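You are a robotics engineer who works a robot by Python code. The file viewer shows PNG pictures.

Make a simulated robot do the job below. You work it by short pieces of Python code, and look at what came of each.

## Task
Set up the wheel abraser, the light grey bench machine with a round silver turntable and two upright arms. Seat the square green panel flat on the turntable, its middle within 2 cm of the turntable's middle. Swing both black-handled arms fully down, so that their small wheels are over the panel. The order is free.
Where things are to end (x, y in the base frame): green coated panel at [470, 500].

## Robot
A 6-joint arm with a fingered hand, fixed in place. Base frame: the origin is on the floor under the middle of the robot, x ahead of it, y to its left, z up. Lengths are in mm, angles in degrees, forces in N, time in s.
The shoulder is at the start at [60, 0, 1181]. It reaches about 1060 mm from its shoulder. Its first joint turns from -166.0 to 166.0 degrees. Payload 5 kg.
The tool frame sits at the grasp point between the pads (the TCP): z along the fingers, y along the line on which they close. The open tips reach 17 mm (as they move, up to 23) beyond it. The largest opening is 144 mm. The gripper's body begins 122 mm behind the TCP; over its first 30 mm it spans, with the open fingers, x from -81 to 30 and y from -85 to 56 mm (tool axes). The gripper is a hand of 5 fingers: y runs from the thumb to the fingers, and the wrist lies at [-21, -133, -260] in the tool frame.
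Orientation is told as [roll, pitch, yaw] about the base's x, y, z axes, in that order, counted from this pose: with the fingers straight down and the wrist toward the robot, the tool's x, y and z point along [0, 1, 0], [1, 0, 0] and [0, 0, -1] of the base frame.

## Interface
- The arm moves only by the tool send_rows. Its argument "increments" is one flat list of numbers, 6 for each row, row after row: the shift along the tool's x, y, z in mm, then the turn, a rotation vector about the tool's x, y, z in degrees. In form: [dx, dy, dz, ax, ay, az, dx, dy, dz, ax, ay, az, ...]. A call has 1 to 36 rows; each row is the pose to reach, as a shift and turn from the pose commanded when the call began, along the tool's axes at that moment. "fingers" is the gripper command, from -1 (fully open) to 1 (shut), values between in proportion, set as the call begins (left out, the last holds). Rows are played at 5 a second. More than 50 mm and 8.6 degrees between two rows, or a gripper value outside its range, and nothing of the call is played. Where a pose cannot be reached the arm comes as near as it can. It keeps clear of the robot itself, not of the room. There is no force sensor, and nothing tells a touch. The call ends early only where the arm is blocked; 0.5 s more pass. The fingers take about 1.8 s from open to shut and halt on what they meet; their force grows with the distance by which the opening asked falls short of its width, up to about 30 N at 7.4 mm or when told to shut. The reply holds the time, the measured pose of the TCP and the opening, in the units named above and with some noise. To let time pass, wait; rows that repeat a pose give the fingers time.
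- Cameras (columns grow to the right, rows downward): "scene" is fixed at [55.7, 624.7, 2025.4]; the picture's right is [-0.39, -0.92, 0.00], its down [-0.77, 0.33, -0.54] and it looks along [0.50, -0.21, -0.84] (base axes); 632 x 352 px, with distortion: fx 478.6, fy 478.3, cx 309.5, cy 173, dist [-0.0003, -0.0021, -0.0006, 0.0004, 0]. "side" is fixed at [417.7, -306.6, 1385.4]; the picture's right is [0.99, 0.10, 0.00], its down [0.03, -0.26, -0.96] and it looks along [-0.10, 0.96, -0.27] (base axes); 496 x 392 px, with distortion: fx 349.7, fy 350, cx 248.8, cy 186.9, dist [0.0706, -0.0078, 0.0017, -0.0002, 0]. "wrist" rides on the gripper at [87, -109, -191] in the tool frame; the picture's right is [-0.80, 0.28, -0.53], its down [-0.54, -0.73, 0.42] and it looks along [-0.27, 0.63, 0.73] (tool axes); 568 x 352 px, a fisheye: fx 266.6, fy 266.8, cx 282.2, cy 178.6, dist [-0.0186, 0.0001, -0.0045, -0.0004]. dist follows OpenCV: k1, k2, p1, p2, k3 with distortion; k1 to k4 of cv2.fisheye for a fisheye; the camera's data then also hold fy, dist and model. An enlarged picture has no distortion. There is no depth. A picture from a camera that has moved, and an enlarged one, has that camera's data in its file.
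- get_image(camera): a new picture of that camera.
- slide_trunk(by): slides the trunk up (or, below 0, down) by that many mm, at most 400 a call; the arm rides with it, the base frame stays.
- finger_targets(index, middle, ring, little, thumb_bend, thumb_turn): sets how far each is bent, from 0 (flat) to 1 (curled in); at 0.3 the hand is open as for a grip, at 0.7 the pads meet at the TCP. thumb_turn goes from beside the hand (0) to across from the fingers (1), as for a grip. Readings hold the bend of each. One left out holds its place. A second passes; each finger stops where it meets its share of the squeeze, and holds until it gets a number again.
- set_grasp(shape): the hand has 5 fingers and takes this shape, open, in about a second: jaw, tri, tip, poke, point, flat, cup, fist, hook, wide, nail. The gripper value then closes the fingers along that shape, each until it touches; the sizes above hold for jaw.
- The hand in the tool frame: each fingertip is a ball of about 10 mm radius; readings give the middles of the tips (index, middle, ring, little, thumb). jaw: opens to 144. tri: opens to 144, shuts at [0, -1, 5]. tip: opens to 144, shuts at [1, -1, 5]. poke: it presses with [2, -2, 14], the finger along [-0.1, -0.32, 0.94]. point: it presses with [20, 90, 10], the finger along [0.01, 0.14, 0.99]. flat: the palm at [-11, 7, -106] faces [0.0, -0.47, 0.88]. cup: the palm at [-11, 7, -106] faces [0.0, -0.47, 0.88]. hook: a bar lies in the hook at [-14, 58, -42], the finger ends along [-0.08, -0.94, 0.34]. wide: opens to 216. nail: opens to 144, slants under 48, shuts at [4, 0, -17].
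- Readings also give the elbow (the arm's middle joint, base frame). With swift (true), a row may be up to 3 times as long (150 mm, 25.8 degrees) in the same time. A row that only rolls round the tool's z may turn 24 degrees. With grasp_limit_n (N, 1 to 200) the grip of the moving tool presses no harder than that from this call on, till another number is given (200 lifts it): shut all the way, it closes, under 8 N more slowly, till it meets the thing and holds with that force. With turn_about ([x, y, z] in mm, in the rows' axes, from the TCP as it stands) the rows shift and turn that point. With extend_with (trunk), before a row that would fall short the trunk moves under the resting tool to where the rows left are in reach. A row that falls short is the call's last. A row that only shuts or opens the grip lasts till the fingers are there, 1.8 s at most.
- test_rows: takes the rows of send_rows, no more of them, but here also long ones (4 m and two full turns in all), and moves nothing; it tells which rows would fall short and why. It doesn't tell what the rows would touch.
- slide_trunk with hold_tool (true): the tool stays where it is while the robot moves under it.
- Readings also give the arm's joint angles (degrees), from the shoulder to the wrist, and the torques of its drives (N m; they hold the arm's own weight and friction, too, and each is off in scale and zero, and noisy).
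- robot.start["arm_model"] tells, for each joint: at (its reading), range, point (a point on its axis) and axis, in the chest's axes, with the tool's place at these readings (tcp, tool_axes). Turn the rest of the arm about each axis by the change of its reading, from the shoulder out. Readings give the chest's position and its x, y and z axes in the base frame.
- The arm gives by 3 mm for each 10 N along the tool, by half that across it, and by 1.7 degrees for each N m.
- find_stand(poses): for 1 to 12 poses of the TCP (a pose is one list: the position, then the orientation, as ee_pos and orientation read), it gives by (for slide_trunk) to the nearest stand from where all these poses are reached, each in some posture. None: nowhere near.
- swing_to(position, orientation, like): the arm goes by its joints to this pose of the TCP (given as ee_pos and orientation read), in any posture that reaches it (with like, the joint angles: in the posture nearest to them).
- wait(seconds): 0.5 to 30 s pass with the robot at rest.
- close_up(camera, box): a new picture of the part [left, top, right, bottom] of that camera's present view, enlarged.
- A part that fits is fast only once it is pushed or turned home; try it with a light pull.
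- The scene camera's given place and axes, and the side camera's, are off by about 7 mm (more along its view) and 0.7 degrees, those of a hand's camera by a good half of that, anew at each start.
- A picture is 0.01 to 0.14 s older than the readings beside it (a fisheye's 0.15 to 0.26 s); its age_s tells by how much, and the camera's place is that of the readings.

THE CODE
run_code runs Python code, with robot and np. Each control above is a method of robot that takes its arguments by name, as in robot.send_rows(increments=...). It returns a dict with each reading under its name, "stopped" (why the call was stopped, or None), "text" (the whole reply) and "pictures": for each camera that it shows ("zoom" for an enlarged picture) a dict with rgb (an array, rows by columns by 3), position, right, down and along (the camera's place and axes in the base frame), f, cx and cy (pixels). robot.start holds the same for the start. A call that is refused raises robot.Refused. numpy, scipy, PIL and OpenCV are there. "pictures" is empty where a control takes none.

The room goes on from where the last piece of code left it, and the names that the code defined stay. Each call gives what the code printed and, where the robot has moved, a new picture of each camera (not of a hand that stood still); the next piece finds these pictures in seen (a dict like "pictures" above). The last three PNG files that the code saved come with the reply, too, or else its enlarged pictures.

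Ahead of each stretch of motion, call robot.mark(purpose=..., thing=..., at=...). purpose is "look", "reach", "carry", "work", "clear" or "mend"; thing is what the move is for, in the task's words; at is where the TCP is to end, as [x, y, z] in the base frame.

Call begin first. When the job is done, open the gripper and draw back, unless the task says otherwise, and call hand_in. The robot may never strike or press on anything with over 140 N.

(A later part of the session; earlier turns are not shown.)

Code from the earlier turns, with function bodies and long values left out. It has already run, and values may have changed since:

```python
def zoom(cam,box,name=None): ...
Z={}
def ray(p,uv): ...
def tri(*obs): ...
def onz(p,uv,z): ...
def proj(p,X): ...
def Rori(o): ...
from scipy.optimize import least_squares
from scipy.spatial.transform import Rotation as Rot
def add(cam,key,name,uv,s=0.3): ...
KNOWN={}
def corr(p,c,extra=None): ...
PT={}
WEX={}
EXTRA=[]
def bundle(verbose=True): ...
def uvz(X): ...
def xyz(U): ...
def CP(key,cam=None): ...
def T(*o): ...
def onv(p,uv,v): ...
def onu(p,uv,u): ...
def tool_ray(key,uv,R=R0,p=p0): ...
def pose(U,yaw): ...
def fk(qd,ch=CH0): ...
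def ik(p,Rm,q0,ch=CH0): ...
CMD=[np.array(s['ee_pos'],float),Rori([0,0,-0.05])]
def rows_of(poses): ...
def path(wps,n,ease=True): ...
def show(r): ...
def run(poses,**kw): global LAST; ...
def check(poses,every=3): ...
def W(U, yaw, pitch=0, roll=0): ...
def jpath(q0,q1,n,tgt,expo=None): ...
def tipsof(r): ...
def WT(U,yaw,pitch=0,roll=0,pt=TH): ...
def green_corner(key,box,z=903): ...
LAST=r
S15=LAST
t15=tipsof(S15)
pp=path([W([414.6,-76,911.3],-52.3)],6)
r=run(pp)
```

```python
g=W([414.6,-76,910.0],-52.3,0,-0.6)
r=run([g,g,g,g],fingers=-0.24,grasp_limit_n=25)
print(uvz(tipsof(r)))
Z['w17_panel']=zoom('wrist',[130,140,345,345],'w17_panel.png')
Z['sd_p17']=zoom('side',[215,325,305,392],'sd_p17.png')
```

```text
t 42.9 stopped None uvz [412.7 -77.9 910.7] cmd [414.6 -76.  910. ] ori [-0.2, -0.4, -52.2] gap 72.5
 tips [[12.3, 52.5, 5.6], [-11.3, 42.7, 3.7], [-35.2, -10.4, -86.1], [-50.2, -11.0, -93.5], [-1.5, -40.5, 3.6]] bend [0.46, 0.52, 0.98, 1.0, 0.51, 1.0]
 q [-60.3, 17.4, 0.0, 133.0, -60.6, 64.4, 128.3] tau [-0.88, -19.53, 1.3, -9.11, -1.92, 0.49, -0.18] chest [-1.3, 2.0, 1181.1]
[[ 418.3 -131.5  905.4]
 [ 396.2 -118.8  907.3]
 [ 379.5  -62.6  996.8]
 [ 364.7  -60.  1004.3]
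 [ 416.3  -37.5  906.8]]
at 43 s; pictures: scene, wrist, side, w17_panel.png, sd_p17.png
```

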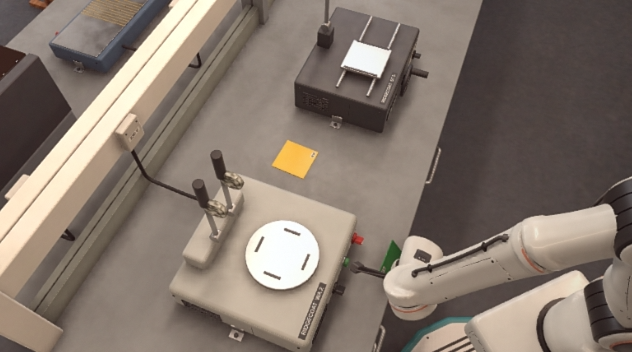

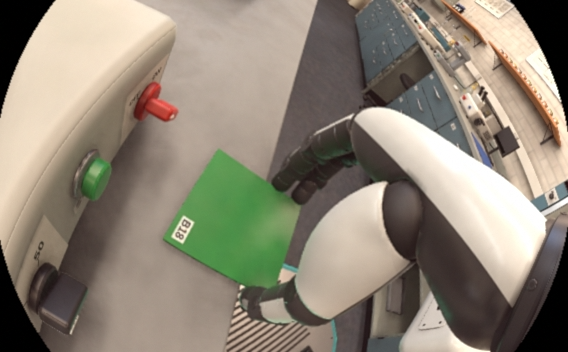

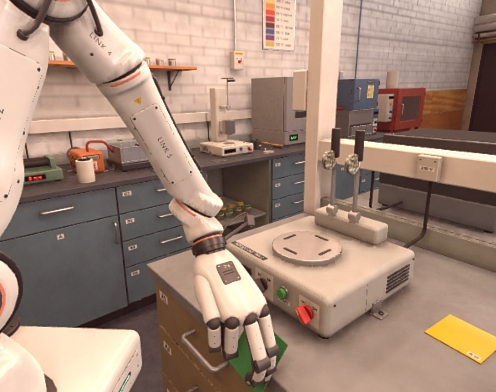

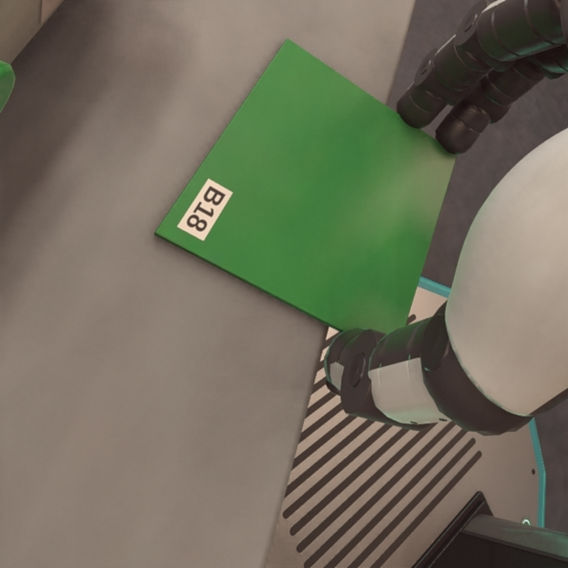

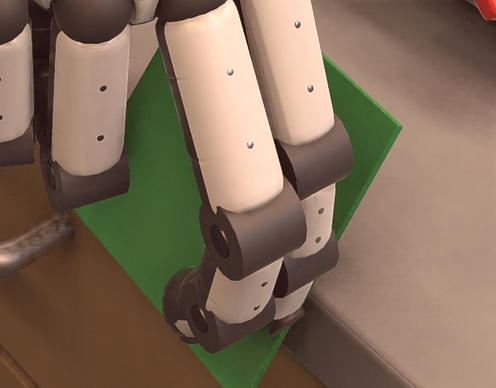

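```python
for cam in ('scene','side','wrist'):
    r_=robot.get_image(camera=cam);Z[{'scene':'sc','side':'sd','wrist':'w18'}[cam]+'_f18']=r_['pictures'][cam]
print(r_['text'])
Z['w18_panel']=zoom('wrist',[130,140,345,345],'w18_panel.png')
Z['sd_p18']=zoom('side',[205,310,315,392],'sd_p18.png')
Z['sc_p18']=zoom('scene',[340,225,440,315],'sc_p18.png')
```

```text
taken
at 43 s; pictures: w18_panel.png, sd_p18.png, sc_p18.png
```

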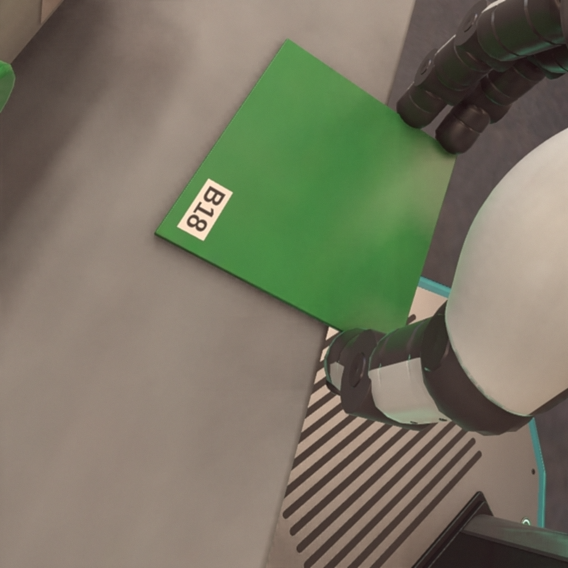

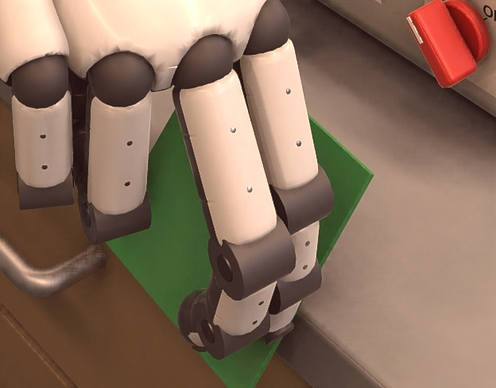

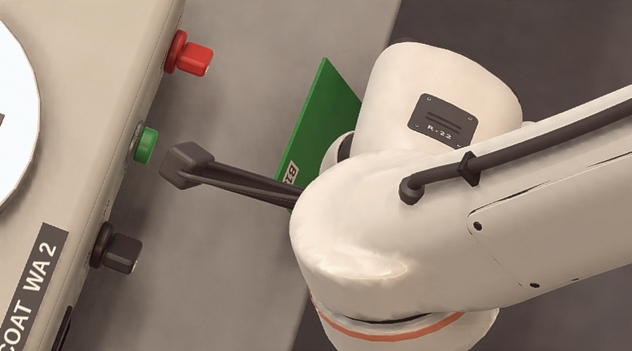

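```python
S17=LAST
print('C',T(('sd_p17',(402,126)),('sc_p18',(326,57))))
loc={'A':[-50,-50,0],'B':[-50,50,0],'C':[50,-50,0],'D':[50,50,0]}
def corners(x):
    Rm=Rot.from_euler('ZYX',x[3:],degrees=True).as_matrix()
    return {k:x[:3]+Rm@np.array(v,float) for k,v in loc.items()}
def fitpanel(pts,lines,x0):
    def res(x):
        c=corners(x);r=[]
        for key,n,uv in pts: r+=list(proj(CP(key),xyz(c[n]))[0]-uv)
        for key,ab,uv in lines:
            a,b=proj(CP(key),xyz([c[ab[0]],c[ab[1]]]));d=(b-a)/np.linalg.norm(b-a);e=np.array(uv)-a;r.append(d[0]*e[1]-d[1]*e[0])
        return np.array(r)
    so=least_squares(res,x0);return so.x,so.fun
x,f=fitpanel([('sd_p17','C',(400,125)),('sc_p18','C',(326,57)),('sc_p18','D',(274,181))],
 [('sd_p17','CD',(325,56)),('sd_p17','AC',(252,387)),('sd_p17','AB',(76,210)),('sd_p17','AB',(222,386)),('sd_p17','BD',(158,52)),('sd_p17','BD',(128,102)),('sc_p18','AC',(362,102))],np.array([440,-82,910,-8,-35,0.]))
print(x,f);c=corners(x);print(c)
Rm=Rot.from_euler('ZYX',x[3:],degrees=True).as_matrix()
print('tips in panel frame',(uvz(tipsof(S17))-x[:3])@Rm)
print('bench edge in panel frame',(np.array([[430.6,-130,900],[430.6,-30,900]])-x[:3])@Rm)
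```

```text
C (array([ 466.5, -139.9,  947.7]), [0.2, 0.2])
[437.6 -86.4 913.4  -8.9 -51.8   7.1] [ 2.4  1.4  2.9 -1.3  1.3  6.2 -1.3  1.4 -0.9 -0.5 -0.2 -0.3  0.3]
{'A': array([ 404.2, -131.4,  870.3]), 'B': array([409.9, -31.8, 878. ]), 'C': array([ 465.3, -141. ,  948.9]), 'D': array([471.1, -41.4, 956.5])}
tips in panel frame [[-13.8 -46.6  10.4]
 [-27.  -35.1  29. ]
 [ 27.7  26.7  97.1]
 [ 24.2  29.  113.3]
 [-22.9  46.9  12.7]]
bench edge in panel frame [[-10.7 -44.8  -2.6]
 [-20.3  54.7  -2.8]]
at 43 s; pictures: none, as the robot has not moved
```

```python
vdir=xyz([0,1,0]);MID=np.array([5.5,1.5,5.0])
def WL(U,yaw,roll,lean,pt):
    Rm=Rot.from_rotvec(np.radians(lean)*vdir).as_matrix()@W([0,0,0],yaw,0,roll)[1]
    return (xyz(U)-Rm@pt,Rm)
print('mid now cmd',uvz(CMD[0]+CMD[1]@MID))
v0=uvz(CMD[0]+CMD[1]@MID)[1]
plan=[(423,905.6,-53,-0.8,0),(425,906.4,-53.6,-1,1),(426.7,907.2,-53.8,-1.2,2),(428.5,908,-53.8,-1.4,3),(430.5,908.7,-53.8,-1.6,4),(432.5,909.3,-53.8,-1.8,5.5),(435,909.8,-53.8,-2,7),(437.5,910.2,-53.8,-2,8.5),(440,910.5,-53.8,-2,10),(443,910.7,-53.8,-2,11),(446,910.8,-53.8,-2,11)]
pp=[WL([u,v0,z],yw,ro,le,MID) for u,z,yw,ro,le in plan]
for p,Rm in pp: print(uvz(p),uvz(p+np.array([[12,44,6],[-11.5,43,5],[-1,-41,4]])@Rm.T).ravel())
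print(robot.test_rows(increments=rows_of(pp))['text'])
```

```text
mid now cmd [419.9 -78.2 905. ]
[417.8 -75.9 910.6] [ 423.5 -121.2  905.2  400.4 -117.   906.2  422.5  -35.2  906. ]
[419.9 -75.8 911.5] [ 425.1 -121.2  906.1  402.  -116.7  907.5  424.9  -35.2  906.7]
[421.7 -75.8 912.3] [ 426.6 -121.2  907.1  403.6 -116.6  908.9  426.8  -35.2  907.3]
[423.6 -75.8 913.2] [ 428.4 -121.2  908.   405.4 -116.6  910.2  428.6  -35.2  908. ]
[425.7 -75.8 914. ] [ 430.4 -121.2  908.9  407.5 -116.6  911.5  430.6  -35.2  908.5]
[427.8 -75.8 914.7] [ 432.5 -121.2  909.6  409.6 -116.6  912.8  432.5  -35.2  909. ]
[430.5 -75.7 915.3] [ 435.  -121.2  910.3  412.2 -116.6  914.1  435.   -35.2  909.3]
[433.1 -75.7 915.9] [ 437.5 -121.2  910.7  414.8 -116.6  915.1  437.5  -35.2  909.7]
[435.8 -75.7 916.3] [ 440.  -121.2  911.   417.5 -116.6  915.9  440.   -35.2  910. ]
[438.9 -75.7 916.5] [ 443.  -121.2  911.2  420.6 -116.6  916.5  443.   -35.2  910.2]
[441.9 -75.7 916.6] [ 446.  -121.2  911.3  423.6 -116.6  916.6  446.   -35.2  910.3]
every row is in reach
fingertips at the last pose, as now bent (base frame): [[408.0, 222.0, 911.0], [384.0, 216.0, 916.0], [344.0, 260.0, 1006.0], [332.0, 252.0, 1016.0], [342.0, 288.0, 909.0]]
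at 43 s; pictures: scene, wrist, side
```

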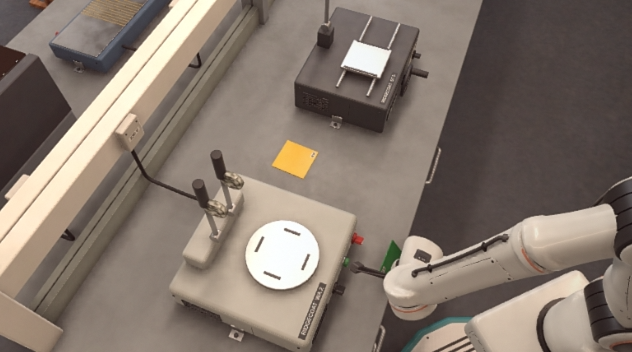

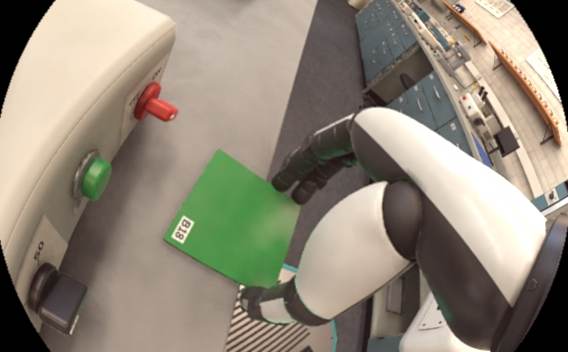

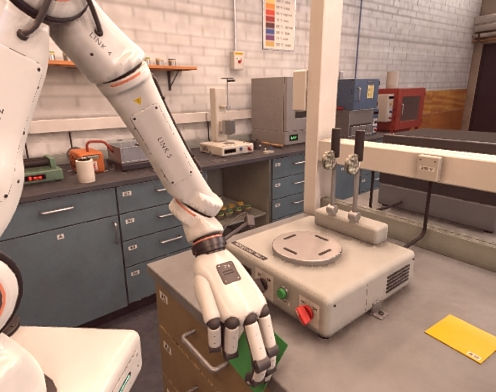

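```python
plan[0]=(425,905.6,-53.4,-0.8,0);plan[1]=(426,906.4,-53.8,-1,1);plan[2]=(427.2,907.2,-53.8,-1.2,2)
pp=[WL([u,v0,z],yw,ro,le,MID) for u,z,yw,ro,le in plan]
robot.mark(purpose='mend',thing='green panel',at=[float(x) for x in pp[-1][0]])
r=run(pp,fingers=0.12)
print(uvz(tipsof(r)))
Z['w19_panel']=zoom('wrist',[130,140,345,345],'w19_panel.png')
Z['sd_p19']=zoom('side',[205,310,315,392],'sd_p19.png')
Z['sc_p19']=zoom('scene',[340,225,440,315],'sc_p19.png')
```

```text
t 45.4 stopped None uvz [436.5 -77.6 917. ] cmd [441.9 -75.7 916.6] ori [-11.6, -4.0, -52.4] gap 66.8
 tips [[11.9, 51.4, 5.4], [-12.3, 41.0, 4.0], [-34.7, -5.8, -93.1], [-53.2, -6.7, -100.5], [-11.9, -39.3, 2.1]] bend [0.47, 0.53, 1.0, 1.0, 0.52, 1.0]
 q [-58.8, 26.3, 0.0, 118.9, -59.3, 79.6, 109.7] tau [-1.87, -25.21, 0.99, -16.13, -2.97, -2.0, 0.84] chest [-0.4, 0.3, 1181.3]
[[ 440.3 -130.3  912.9]
 [ 418.5 -116.6  918.4]
 [ 423.   -63.1 1014.5]
 [ 406.7  -59.3 1025.4]
 [ 429.6  -37.1  914.6]]
at 45 s; pictures: scene, wrist, side, w19_panel.png, sd_p19.png, sc_p19.png
```

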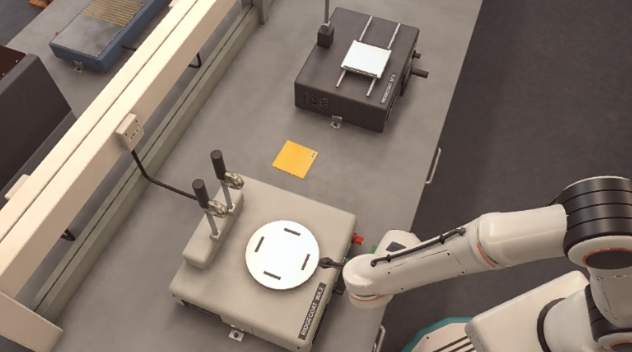

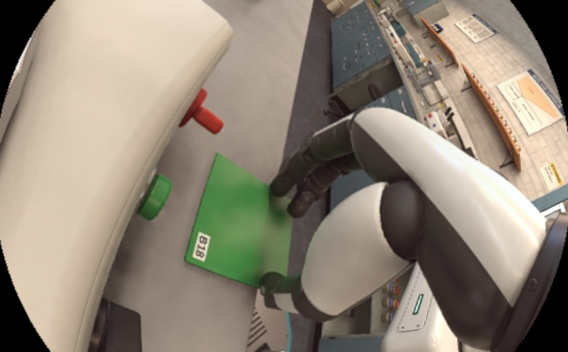

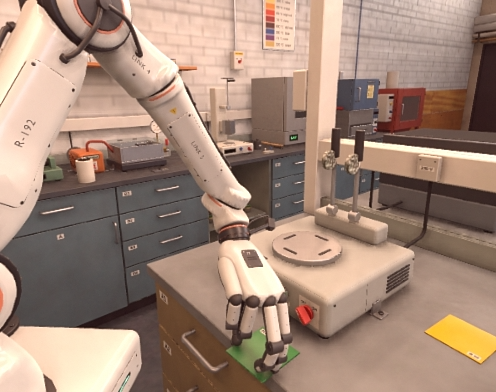

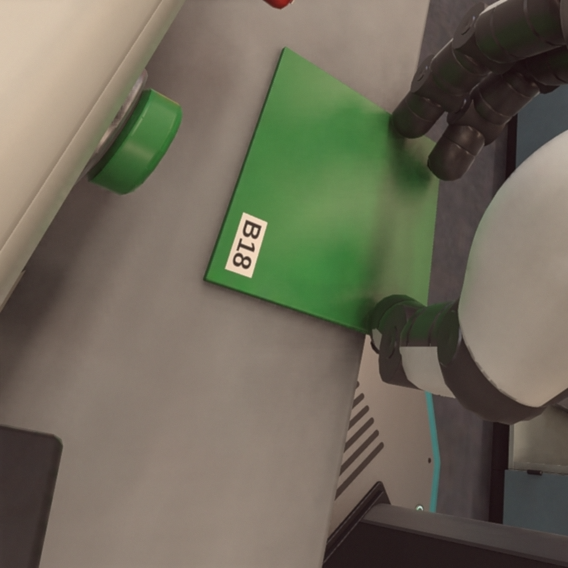

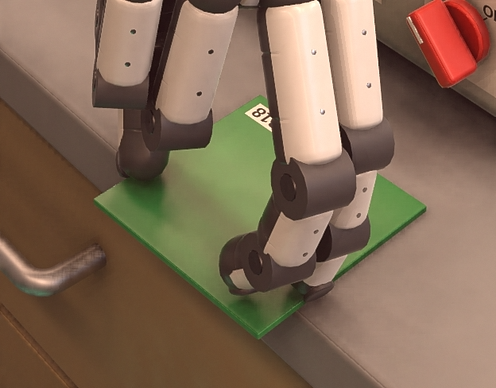

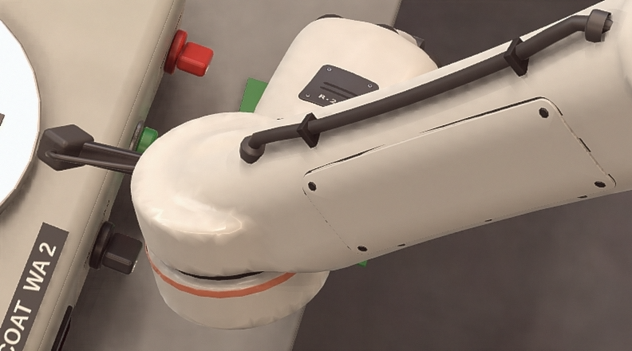

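```python
S19=LAST
x,f=fitpanel([('sd_p19','C',(426,207)),('sd_p19','A',(259,334)),('sd_p19','B',(94,199)),('sd_p19','D',(259,96)),('w19_panel','C',(284,47)),('w19_panel','D',(205,278))],[],np.array([450,-82,903,-8,0,0.]))
print(x,f);print(corners(x))
for n_,uv in [('C',(426,207)),('A',(259,334)),('B',(94,199)),('D',(259,96))]: print(n_,uvz(onz(CP('sd_p19'),uv,902.8)))
Z['sd_n19']=zoom('side',[250,350,290,385],'sd_n19.png')
Z['sd_t19']=zoom('side',[220,325,260,360],'sd_t19.png')
```

```text
[457.2 -83.1 902.3   2.9   0.   -0.4] [ 2.7  0.2 -0.4 -0.1  1.7  0.   4.4  0.1  1.3  1.8  1.6  4. ]
{'A': array([ 409.8, -135.6,  902.6]), 'B': array([404.7, -35.7, 902. ]), 'C': array([ 509.6, -130.5,  902.6]), 'D': array([504.6, -30.6, 901.9])}
C [ 508.6 -129.9  902.8]
A [ 409.8 -135.8  902.8]
B [403.6 -36.1 902.8]
D [502.3 -30.1 902.8]
at 45 s; pictures: sd_n19.png, sd_t19.png
```

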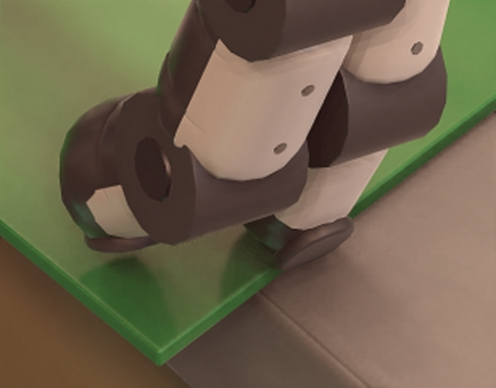

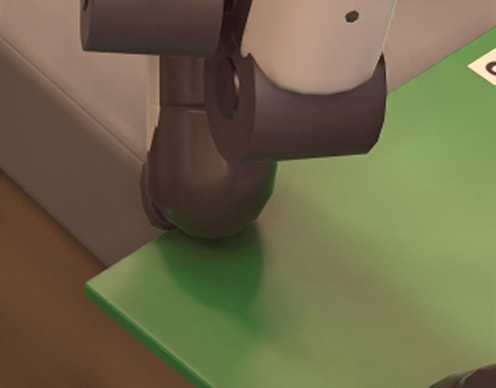

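```python
robot.mark(purpose='mend',thing='green panel',at=[float(x) for x in xyz([455,-82,917])])
pp=[WL([443,v0,911.2],-53.8,-2,11,MID),WL([439,v0,912.5],-53.5,-2,10.5,MID),WL([438,v0,916],-53,-2,10,MID),WL([439,v0-0.5,922],-51.5,-1.8,8.5,MID),WL([443,v0-1,929],-48.5,-1.6,6,MID),WL([450,v0-2,933],-45,-1.4,3,MID),WL([456,v0-2.5,933],-42.5,-1.2,1,MID),W([454,-81,936],-41.5,0,-1.2)]
r=run(pp,fingers=-0.62)
print(uvz(tipsof(r)))
Z['w20_panel']=zoom('wrist',[150,140,345,345],'w20_panel.png')
Z['sd_p20']=zoom('side',[215,310,315,392],'sd_p20.png')
```

```text
t 47.4 stopped None uvz [454.9 -82.4 936.5] cmd [454. -81. 936.] ori [0.0, -1.1, -41.3] gap 117.8
 tips [[12.2, 67.6, 5.8], [-12.2, 67.6, 5.6], [-35.7, -9.9, -78.9], [-51.0, -12.1, -87.5], [0.5, -70.3, 4.3]] bend [0.37, 0.38, 0.95, 0.96, 0.38, 0.98]
 q [-59.2, 15.0, 0.0, 130.8, -65.8, 63.3, 119.8] tau [-1.5, -18.98, 1.11, -9.32, -1.67, 0.97, -0.31] chest [-0.1, 1.4, 1180.5]
[[ 471.4 -149.1  932. ]
 [ 447.1 -150.7  932.2]
 [ 418.5  -73.3 1015.2]
 [ 403.1  -71.9 1023.8]
 [ 450.9  -12.3  930.9]]
at 47 s; pictures: scene, wrist, side, w20_panel.png, sd_p20.png
```

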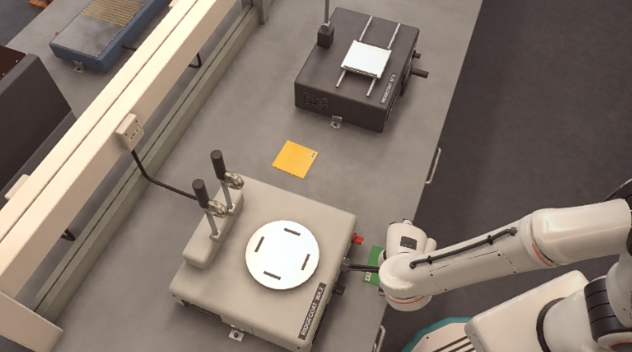

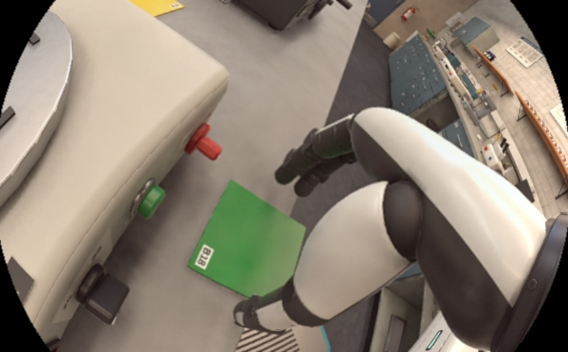

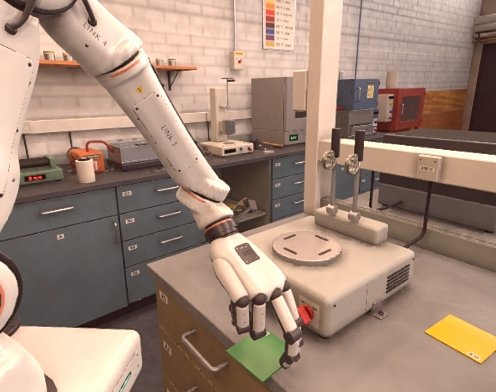

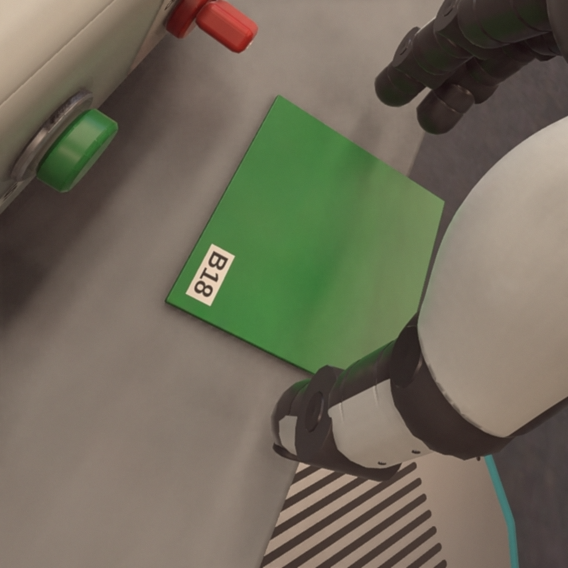

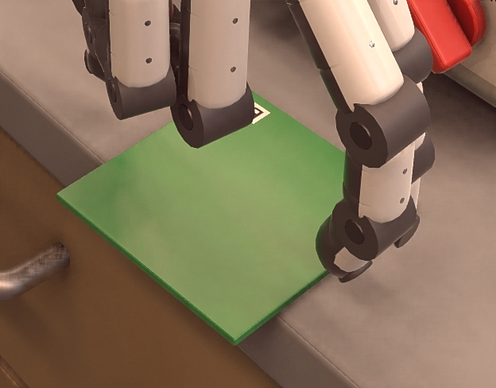

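```python
x,f=fitpanel([('sd_p20','A',(235,339)),('sd_p20','B',(56,194)),('w20_panel','C',(278,96)),('w20_panel','D',(166,299)),('w20_panel','A',(444,202))],[],np.array([450,-82,903,-8,0,0.]))
print(x,f);print(corners(x))
```

```text
[458.3 -81.9 901.4   3.2   0.   -0.4] [ 1.1 -0.2  2.9 -0.3  1.4  1.   0.4  1.3  0.2  1.8]
{'A': array([ 411.1, -134.6,  901.8]), 'B': array([405.5, -34.8, 901.1]), 'C': array([ 511. , -129. ,  901.7]), 'D': array([505.4, -29.2, 901.1])}
at 47 s; pictures: none, as the robot has not moved
```

```python
robot.mark(purpose='reach',thing='green panel',at=[float(x) for x in xyz([457,-81,915])])
g=W([457,-81,914.5],-41.8,0,-1.0)
r=run(path([g],5));print(uvz(tipsof(r)))
r=run([g]*5,fingers=0.17,grasp_limit_n=15);print(uvz(tipsof(r)))
Z['w21_panel']=zoom('wrist',[150,140,345,345],'w21_panel.png')
Z['sd_n21']=zoom('side',[258,343,303,383],'sd_n21.png')
Z['sd_t21']=zoom('side',[228,320,273,360],'sd_t21.png')
```

```text
t 48.7 stopped None uvz [458.1 -84.1 916.2] cmd [457.  -81.  914.5] ori [0.1, -0.7, -41.7] gap 117.7
 tips [[12.2, 67.6, 5.8], [-12.2, 67.6, 5.6], [-35.7, -9.9, -78.9], [-51.0, -12.1, -87.5], [-1.1, -69.9, 5.0]] bend [0.37, 0.38, 0.95, 0.96, 0.37, 0.99]
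 q [-58.6, 18.3, 0.0, 130.2, -66.3, 60.6, 123.1] tau [-0.77, -16.34, 0.65, -7.43, -1.03, 0.59, -0.28] chest [-0.2, 1.1, 1180.6]
[[ 474.1 -151.   911.2]
 [ 449.8 -152.4  911.4]
 [ 421.7  -75.4  994.9]
 [ 406.2  -73.9 1003.5]
 [ 453.   -14.5  910.3]]
t 50.2 stopped None uvz [458.6 -83.8 918. ] cmd [457.  -81.  914.5] ori [0.1, -0.8, -41.9] gap 73.4
 tips [[11.7, 44.2, 6.3], [-12.4, 47.5, 5.9], [-34.8, -10.2, -83.0], [-51.2, -10.6, -92.1], [-1.0, -50.2, 4.2]] bend [0.51, 0.49, 0.97, 0.98, 0.5, 1.0]
 q [-58.7, 18.2, 0.0, 130.0, -66.1, 61.0, 122.8] tau [-0.98, -16.52, 0.86, -6.46, -0.77, 0.14, -0.5] chest [-0.3, 1.0, 1180.5]
[[ 472.6 -127.4  912.3]
 [ 448.8 -132.   912.7]
 [ 423.1  -74.3 1000.8]
 [ 406.6  -74.7 1009.9]
 [ 454.9  -33.8  913.1]]
at 50 s; pictures: scene, wrist, side, w21_panel.png, sd_n21.png, sd_t21.png
```

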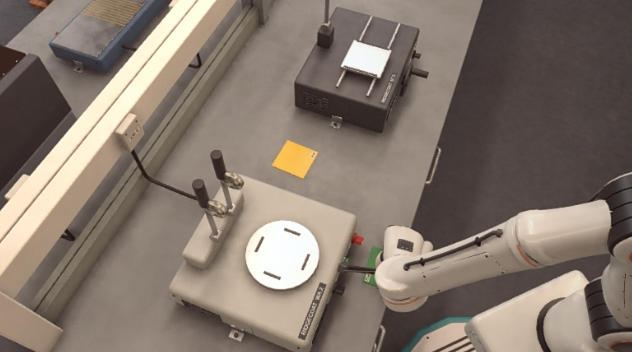

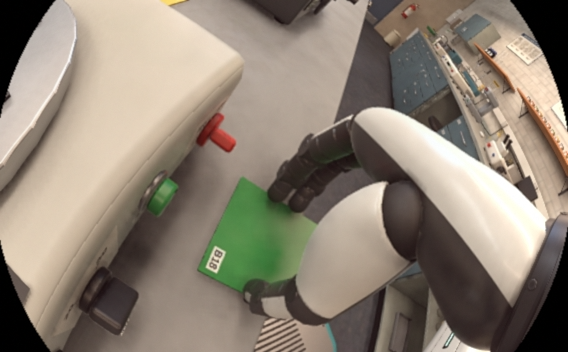

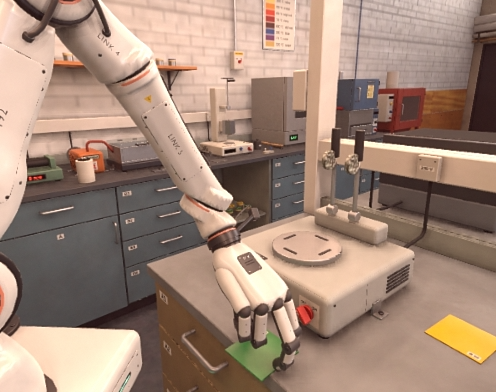

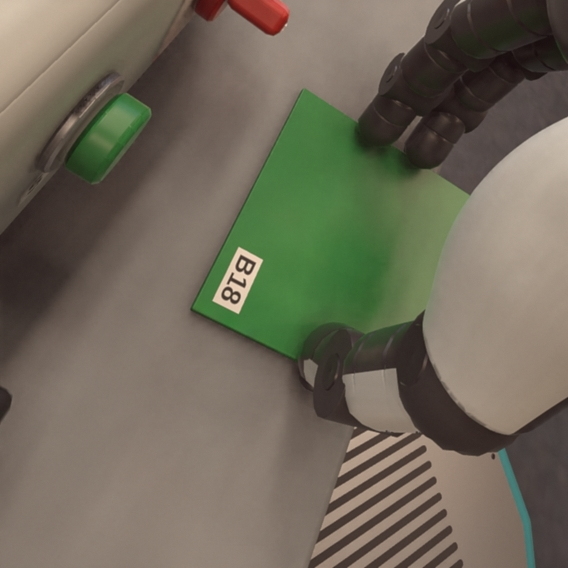

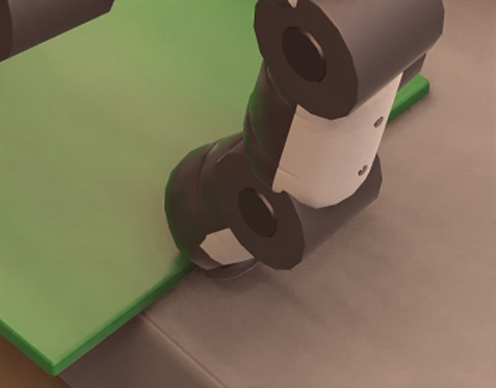

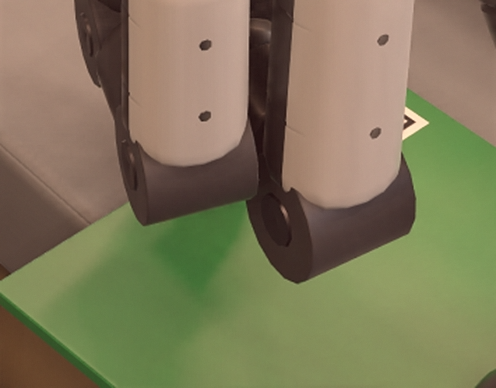

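```python
r=run([g]*2,fingers=0.3,grasp_limit_n=22);print(uvz(tipsof(r)))
G21=r
if r['finger_gap']>64:
    robot.mark(purpose='carry',thing='green panel',at=[float(x) for x in xyz([691,20.4,1031])])
    r=run([W([457+0.25*d,-81.5,914.5+d],-41.8,0,-1.0) for d in (1.5,3.5,6,9,12,13)]);print(uvz(tipsof(r)))
Z['w22_panel']=zoom('wrist',[150,140,345,345],'w22_panel.png')
Z['sd_n22']=zoom('side',[258,338,303,378],'sd_n22.png')
Z['sd_p22']=zoom('side',[215,310,315,392],'sd_p22.png')
```

```text
t 51.1 stopped None uvz [459.  -83.7 918. ] cmd [457.  -81.  914.5] ori [0.2, -0.7, -42.1] gap 72.1
 tips [[11.7, 44.2, 6.3], [-12.4, 47.5, 5.9], [-36.3, -8.8, -92.4], [-52.3, -7.7, -99.1], [-1.0, -50.2, 4.2]] bend [0.51, 0.49, 1.0, 1.0, 0.5, 1.0]
 q [-58.7, 18.2, 0.0, 129.9, -66.0, 61.0, 122.9] tau [-2.14, -15.33, 1.66, -6.59, -0.98, 0.43, -0.44] chest [-0.2, 1.1, 1180.5]
[[ 472.9 -127.3  912.3]
 [ 449.  -131.8  912.6]
 [ 421.9  -75.6 1010.2]
 [ 406.   -77.4 1016.8]
 [ 455.5  -33.6  913.2]]
t 52.7 stopped None uvz [462.5 -84.1 928.1] cmd [460.3 -81.5 927.5] ori [0.0, -1.1, -41.8] gap 71.6
 tips [[11.7, 44.2, 6.3], [-12.4, 47.5, 5.9], [-34.6, -6.9, -93.2], [-52.5, -7.3, -99.8], [-1.0, -50.2, 4.2]] bend [0.51, 0.49, 1.0, 1.0, 0.5, 1.0]
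 q [-58.7, 17.2, 0.0, 129.5, -66.0, 62.4, 120.9] tau [-0.98, -20.13, 1.35, -9.03, -1.81, 0.96, -0.12] chest [0.0, 1.4, 1180.4]
[[ 476.7 -127.7  922.6]
 [ 452.8 -132.3  923.1]
 [ 427.5  -77.3 1021.2]
 [ 409.6  -77.8 1027.7]
 [ 458.7  -34.1  922.9]]
at 53 s; pictures: scene, wrist, side, w22_panel.png, sd_n22.png, sd_p22.png
```

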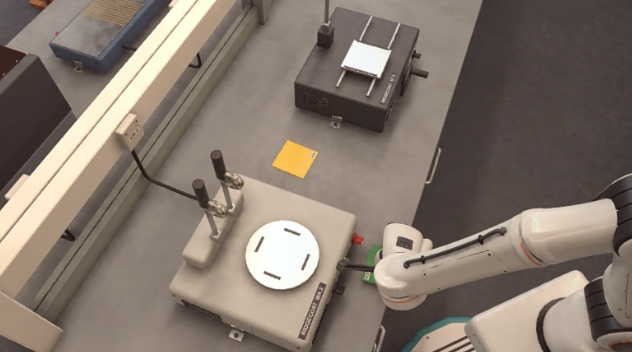

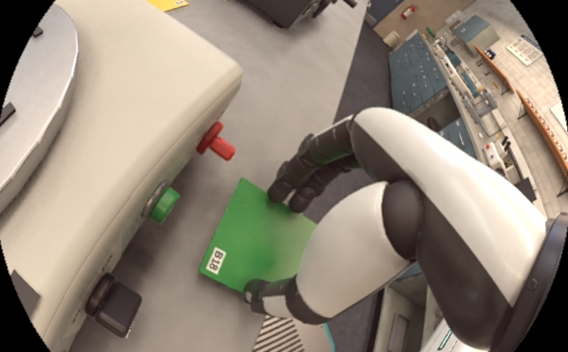

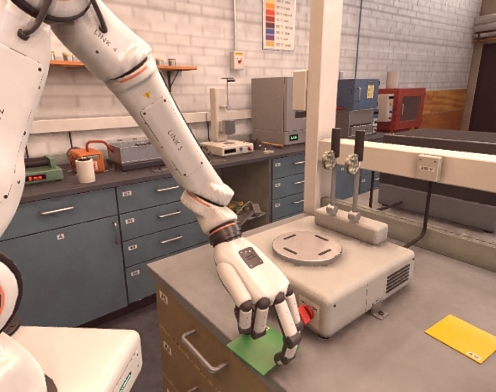

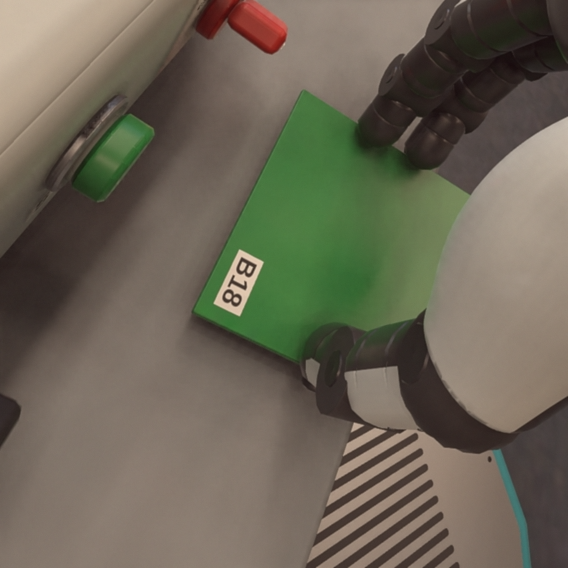

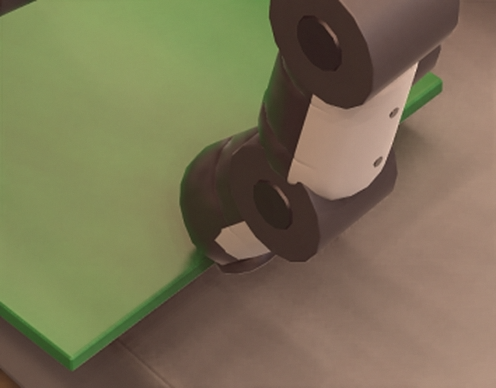

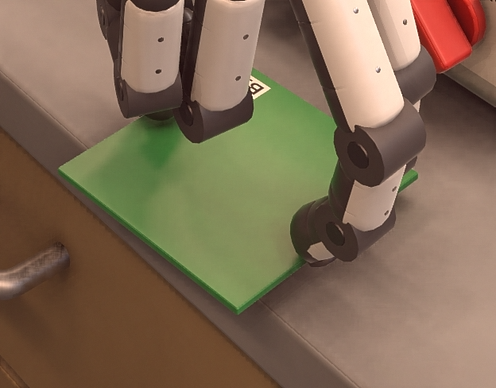

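```python
S22=LAST
x,f=fitpanel([('sd_p22','A',(238,308)),('sd_p22','B',(58,168)),('sd_p22','C',(417,171)),('w22_panel','C',(304,90)),('w22_panel','D',(193,311))],[],np.array([460,-82,913,3,0,0.]))
print(x,f);print(corners(x))
Rt=Rori(S22['orientation'])
print('centre in tool',Rt.T@(xyz(x[:3])-np.array(S22['ee_pos'])))
pp=path([W([466,-80,1000],-42.3,0,-1),W([500,-66,1046],-43,0,-1),W([620,-8,1056],-44.5,0,-1),W([691,21.5,1047],-45,0,-1)],24)
for p,Rm in pp: print(uvz(p))
check(pp,6)
```

```text
[459.2 -80.1 912.8   3.9  -0.1  -0.6] [-0.7 -0.1 -0.8  0.1  0.9  0.1 -0.8 -0.8  0.3  0.2]
{'A': array([ 412.7, -133.4,  913.2]), 'B': array([405.9, -33.7, 912.2]), 'C': array([ 512.5, -126.6,  913.3]), 'D': array([505.7, -26.8, 912.3])}
centre in tool [-3.1 -4.4 15.3]
[460.3 -81.5 932.7]
[460.4 -81.5 940.1]
[460.8 -81.4 949.7]
[461.4 -81.2 961.1]
[462.6 -80.9 973.9]
[464.2 -80.5 987.7]
[ 466.4  -79.9 1002.2]
[ 473.3  -77.2 1019.3]
[ 485.5  -72.2 1036.1]
[ 499.5  -66.2 1045.9]
[ 514.3  -59.5 1048.7]
[ 531.4  -51.2 1051.1]
[ 549.9  -42.  1053. ]
[ 569.   -32.4 1054.4]
[ 587.8  -23.1 1055.4]
[ 605.7  -14.5 1055.9]
[ 621.9   -7.1 1056. ]
[ 636.7   -0.7 1055.3]
[ 650.1    5.  1054. ]
[ 662.     9.9 1052.3]
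[ 672.1   14.  1050.6]
[ 680.4   17.3 1049.1]
[ 686.7   19.8 1047.9]
[ 691.    21.5 1047. ]
0 [460.3 -81.5 932.7] q [-59.3  16.7   0.  129.2 -65.4  63.4 120.1] e 0.0 elbow [ 177.2   -9.6 1508.2] wrist [ 431.4   55.  1190.5]
6 [ 466.4  -79.9 1002.2] q [-59.3   8.8   0.  126.5 -63.4  72.7 108.4] e 0.0 elbow [ 132.3  -21.1 1524.2] wrist [ 438.8   56.9 1260.1]
12 [ 549.9  -42.  1053. ] q [-61.1  17.    0.  106.9 -63.5  85.5  97.7] e 0.0 elbow [ 177.6   -4.9 1507.5] wrist [ 525.6   95.4 1310.9]
18 [ 650.1    5.  1054. ] q [-62.7  33.6   0.   82.  -65.6  95.8  90.1] e 0.0 elbow [ 259.7   25.3 1453.8] wrist [ 628.3  142.8 1311.8]
23 [ 691.    21.5 1047. ] q [-63.   41.5   0.   70.1 -67.1 100.5  86.1] e 0.0 elbow [ 293.2   37.4 1419.5] wrist [ 669.8  159.4 1304.9]
max step 21.42077684583991 0.24926067031643034
every row is in reach
fingertips at the last pose, as now bent (base frame): [[515.0, 480.0, 1041.0], [500.0, 460.0, 1041.0], [444.0, 484.0, 1139.0], [431.0, 473.0, 1146.0], [439.0, 537.0, 1041.0]]
at 53 s; pictures: scene, wrist, side
```

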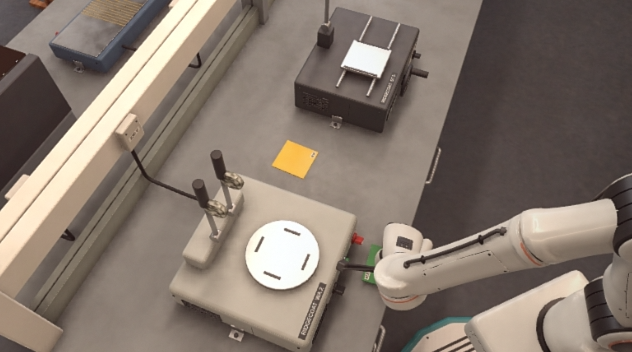

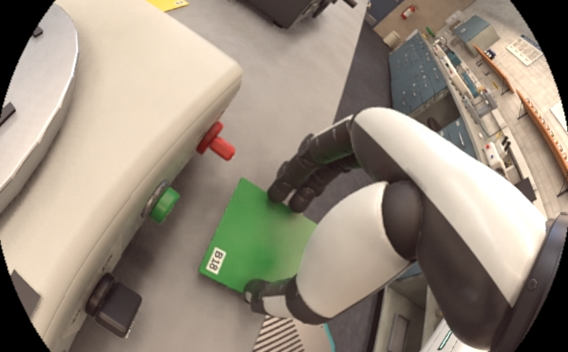

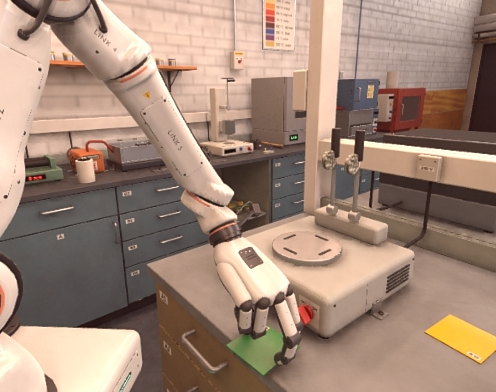

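```python
pp=path([W([466,-80,1000],-42.3,0,-1),W([500,-66,1047],-43,0,-0.9),W([620,-9,1056],-44.8,0,-0.6),W([692.5,18,1046],-45.7,0,-0.5)],22)
r=run(pp);print(uvz(tipsof(r)))
Z['w23_panel']=zoom('wrist',[150,140,345,345],'w23_panel.png')
Z['sd_p23']=zoom('side',[262,205,352,280],'sd_p23.png')
Z['sc_p23']=zoom('scene',[225,205,345,300],'sc_p23.png')
```

```text
t 57.5 stopped None uvz [ 693.7   16.5 1043.9] cmd [ 692.5   18.  1046. ] ori [0.0, -0.4, -45.7] gap 71.5
 tips [[11.7, 44.2, 6.3], [-12.4, 47.5, 5.9], [-34.6, -6.9, -93.2], [-52.5, -7.3, -99.8], [-2.7, -50.0, 3.9]] bend [0.51, 0.49, 1.0, 1.0, 0.5, 1.0]
 q [-62.1, 41.2, 0.0, 70.7, -66.4, 99.6, 86.5] tau [-0.66, -36.11, 1.17, -14.66, -2.59, -0.39, -0.23] chest [0.4, 3.1, 1180.3]
[[ 704.8  -27.8 1037.9]
 [ 680.7  -30.8 1038.3]
 [ 659.2   24.5 1137. ]
 [ 641.3   25.2 1143.6]
 [ 691.6   66.5 1039.7]]
at 58 s; pictures: scene, wrist, side, w23_panel.png, sd_p23.png, sc_p23.png
```

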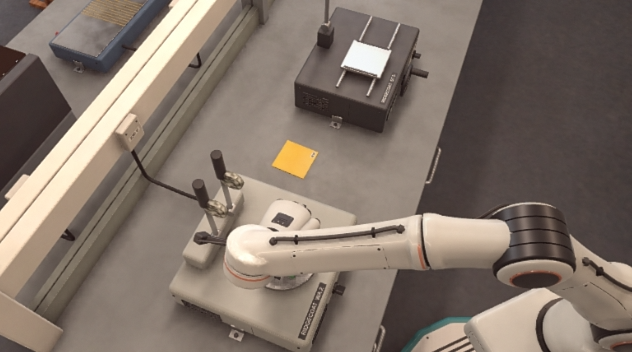

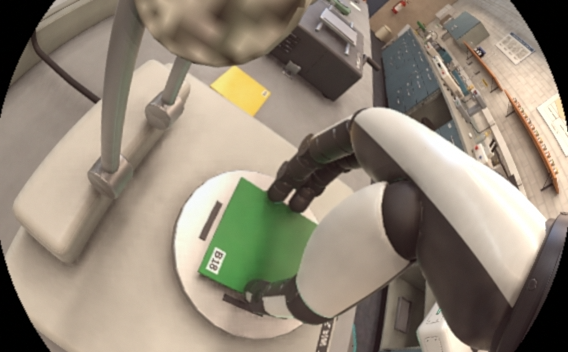

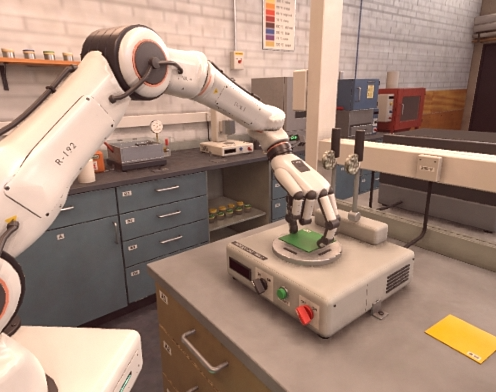

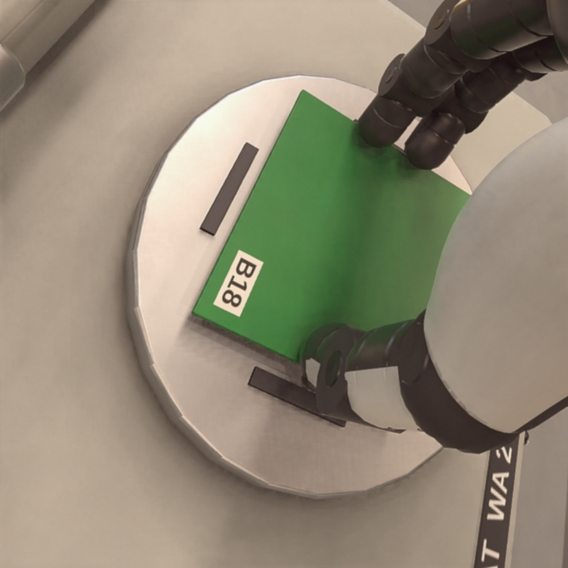

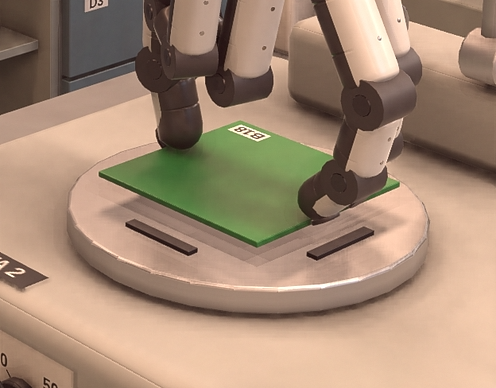

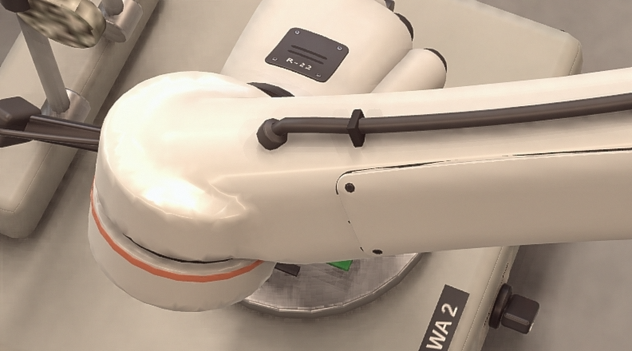

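```python
S23=LAST
print([uvz(onz(CP('w23_panel'),uv,1017.7)) for uv in [(252.5,145),(208,231),(252,375.5)]],[uvz(PT[k]) for k in ('b_r','b_l','l_b')])
add('wrist','w23_panel','b_r',(252.5,145));add('wrist','w23_panel','b_l',(208,231));add('wrist','w23_panel','l_b',(252,375.5))
bundle(False)
rid=uvz(np.array([PT[n] for n in ['r_f','r_b','b_r','b_l','l_b','l_f','f_l','f_r']]));print(rid.mean(0),WEX['w23'])
x,f=fitpanel([('sd_p23','A',(257,242)),('sd_p23','B',(99,173)),('sd_p23','C',(400,182)),('sd_p23','D',(241,121)),('w23_panel','C',(303,90)),('w23_panel','D',(192,312))],[],np.array([691,20,1028,0,0,0.]))
print(x,f);print(corners(x))
```

```text
[array([ 748. ,   -0.5, 1017.7]), array([ 747.8,   40. , 1017.7]), array([ 710.9,   77.9, 1017.7])] [array([ 747.9,    0.1, 1017.7]), array([ 748.1,   40.1, 1017.6]), array([ 710.9,   77.3, 1017.7])]
[ 690.9   20.4 1017.7] [-0.   0.   0.1 -0.  -0.  -0. ]
[ 692.1   20.4 1029.7   -0.     0.2   -0.3] [-0.3  0.4 -0.5 -0.4 -0.1 -0.1 -0.6  0.5 -0.4 -1.   0.  -0.3]
{'A': array([ 642. ,  -29.6, 1030.1]), 'B': array([ 642.1,   70.4, 1029.6]), 'C': array([ 742. ,  -29.7, 1029.8]), 'D': array([ 742.1,   70.3, 1029.3])}
at 58 s; pictures: none, as the robot has not moved
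```

```python
r=run([W([692.5-1.2*f,18,1046-12*f],-45.7,0,-0.3) for f in (0.15,0.45,0.75,0.93,1)]);print(uvz(tipsof(r)))
Z['w24_panel']=zoom('wrist',[150,140,345,345],'w24_panel.png')
Z['sd_p24']=zoom('side',[262,205,352,280],'sd_p24.png')
```

```text
t 59.2 stopped None uvz [ 693.4   17.3 1035.1] cmd [ 691.3   18.  1034. ] ori [0.1, -0.4, -45.7] gap 71.5
 tips [[11.7, 44.2, 6.3], [-12.4, 47.5, 5.9], [-34.6, -6.9, -93.2], [-52.5, -7.3, -99.8], [-2.7, -50.0, 3.9]] bend [0.51, 0.49, 1.0, 1.0, 0.5, 1.0]
 q [-62.2, 41.3, 0.0, 71.8, -65.8, 98.2, 88.0] tau [-1.45, -35.25, 0.99, -14.7, -2.76, -0.28, -0.17] chest [0.4, 3.2, 1180.2]
[[ 704.6  -27.1 1029.1]
 [ 680.4  -30.1 1029.5]
 [ 658.7   25.2 1128.2]
 [ 640.8   25.9 1134.8]
 [ 691.3   67.3 1030.8]]
at 59 s; pictures: scene, wrist, side, w24_panel.png, sd_p24.png
```

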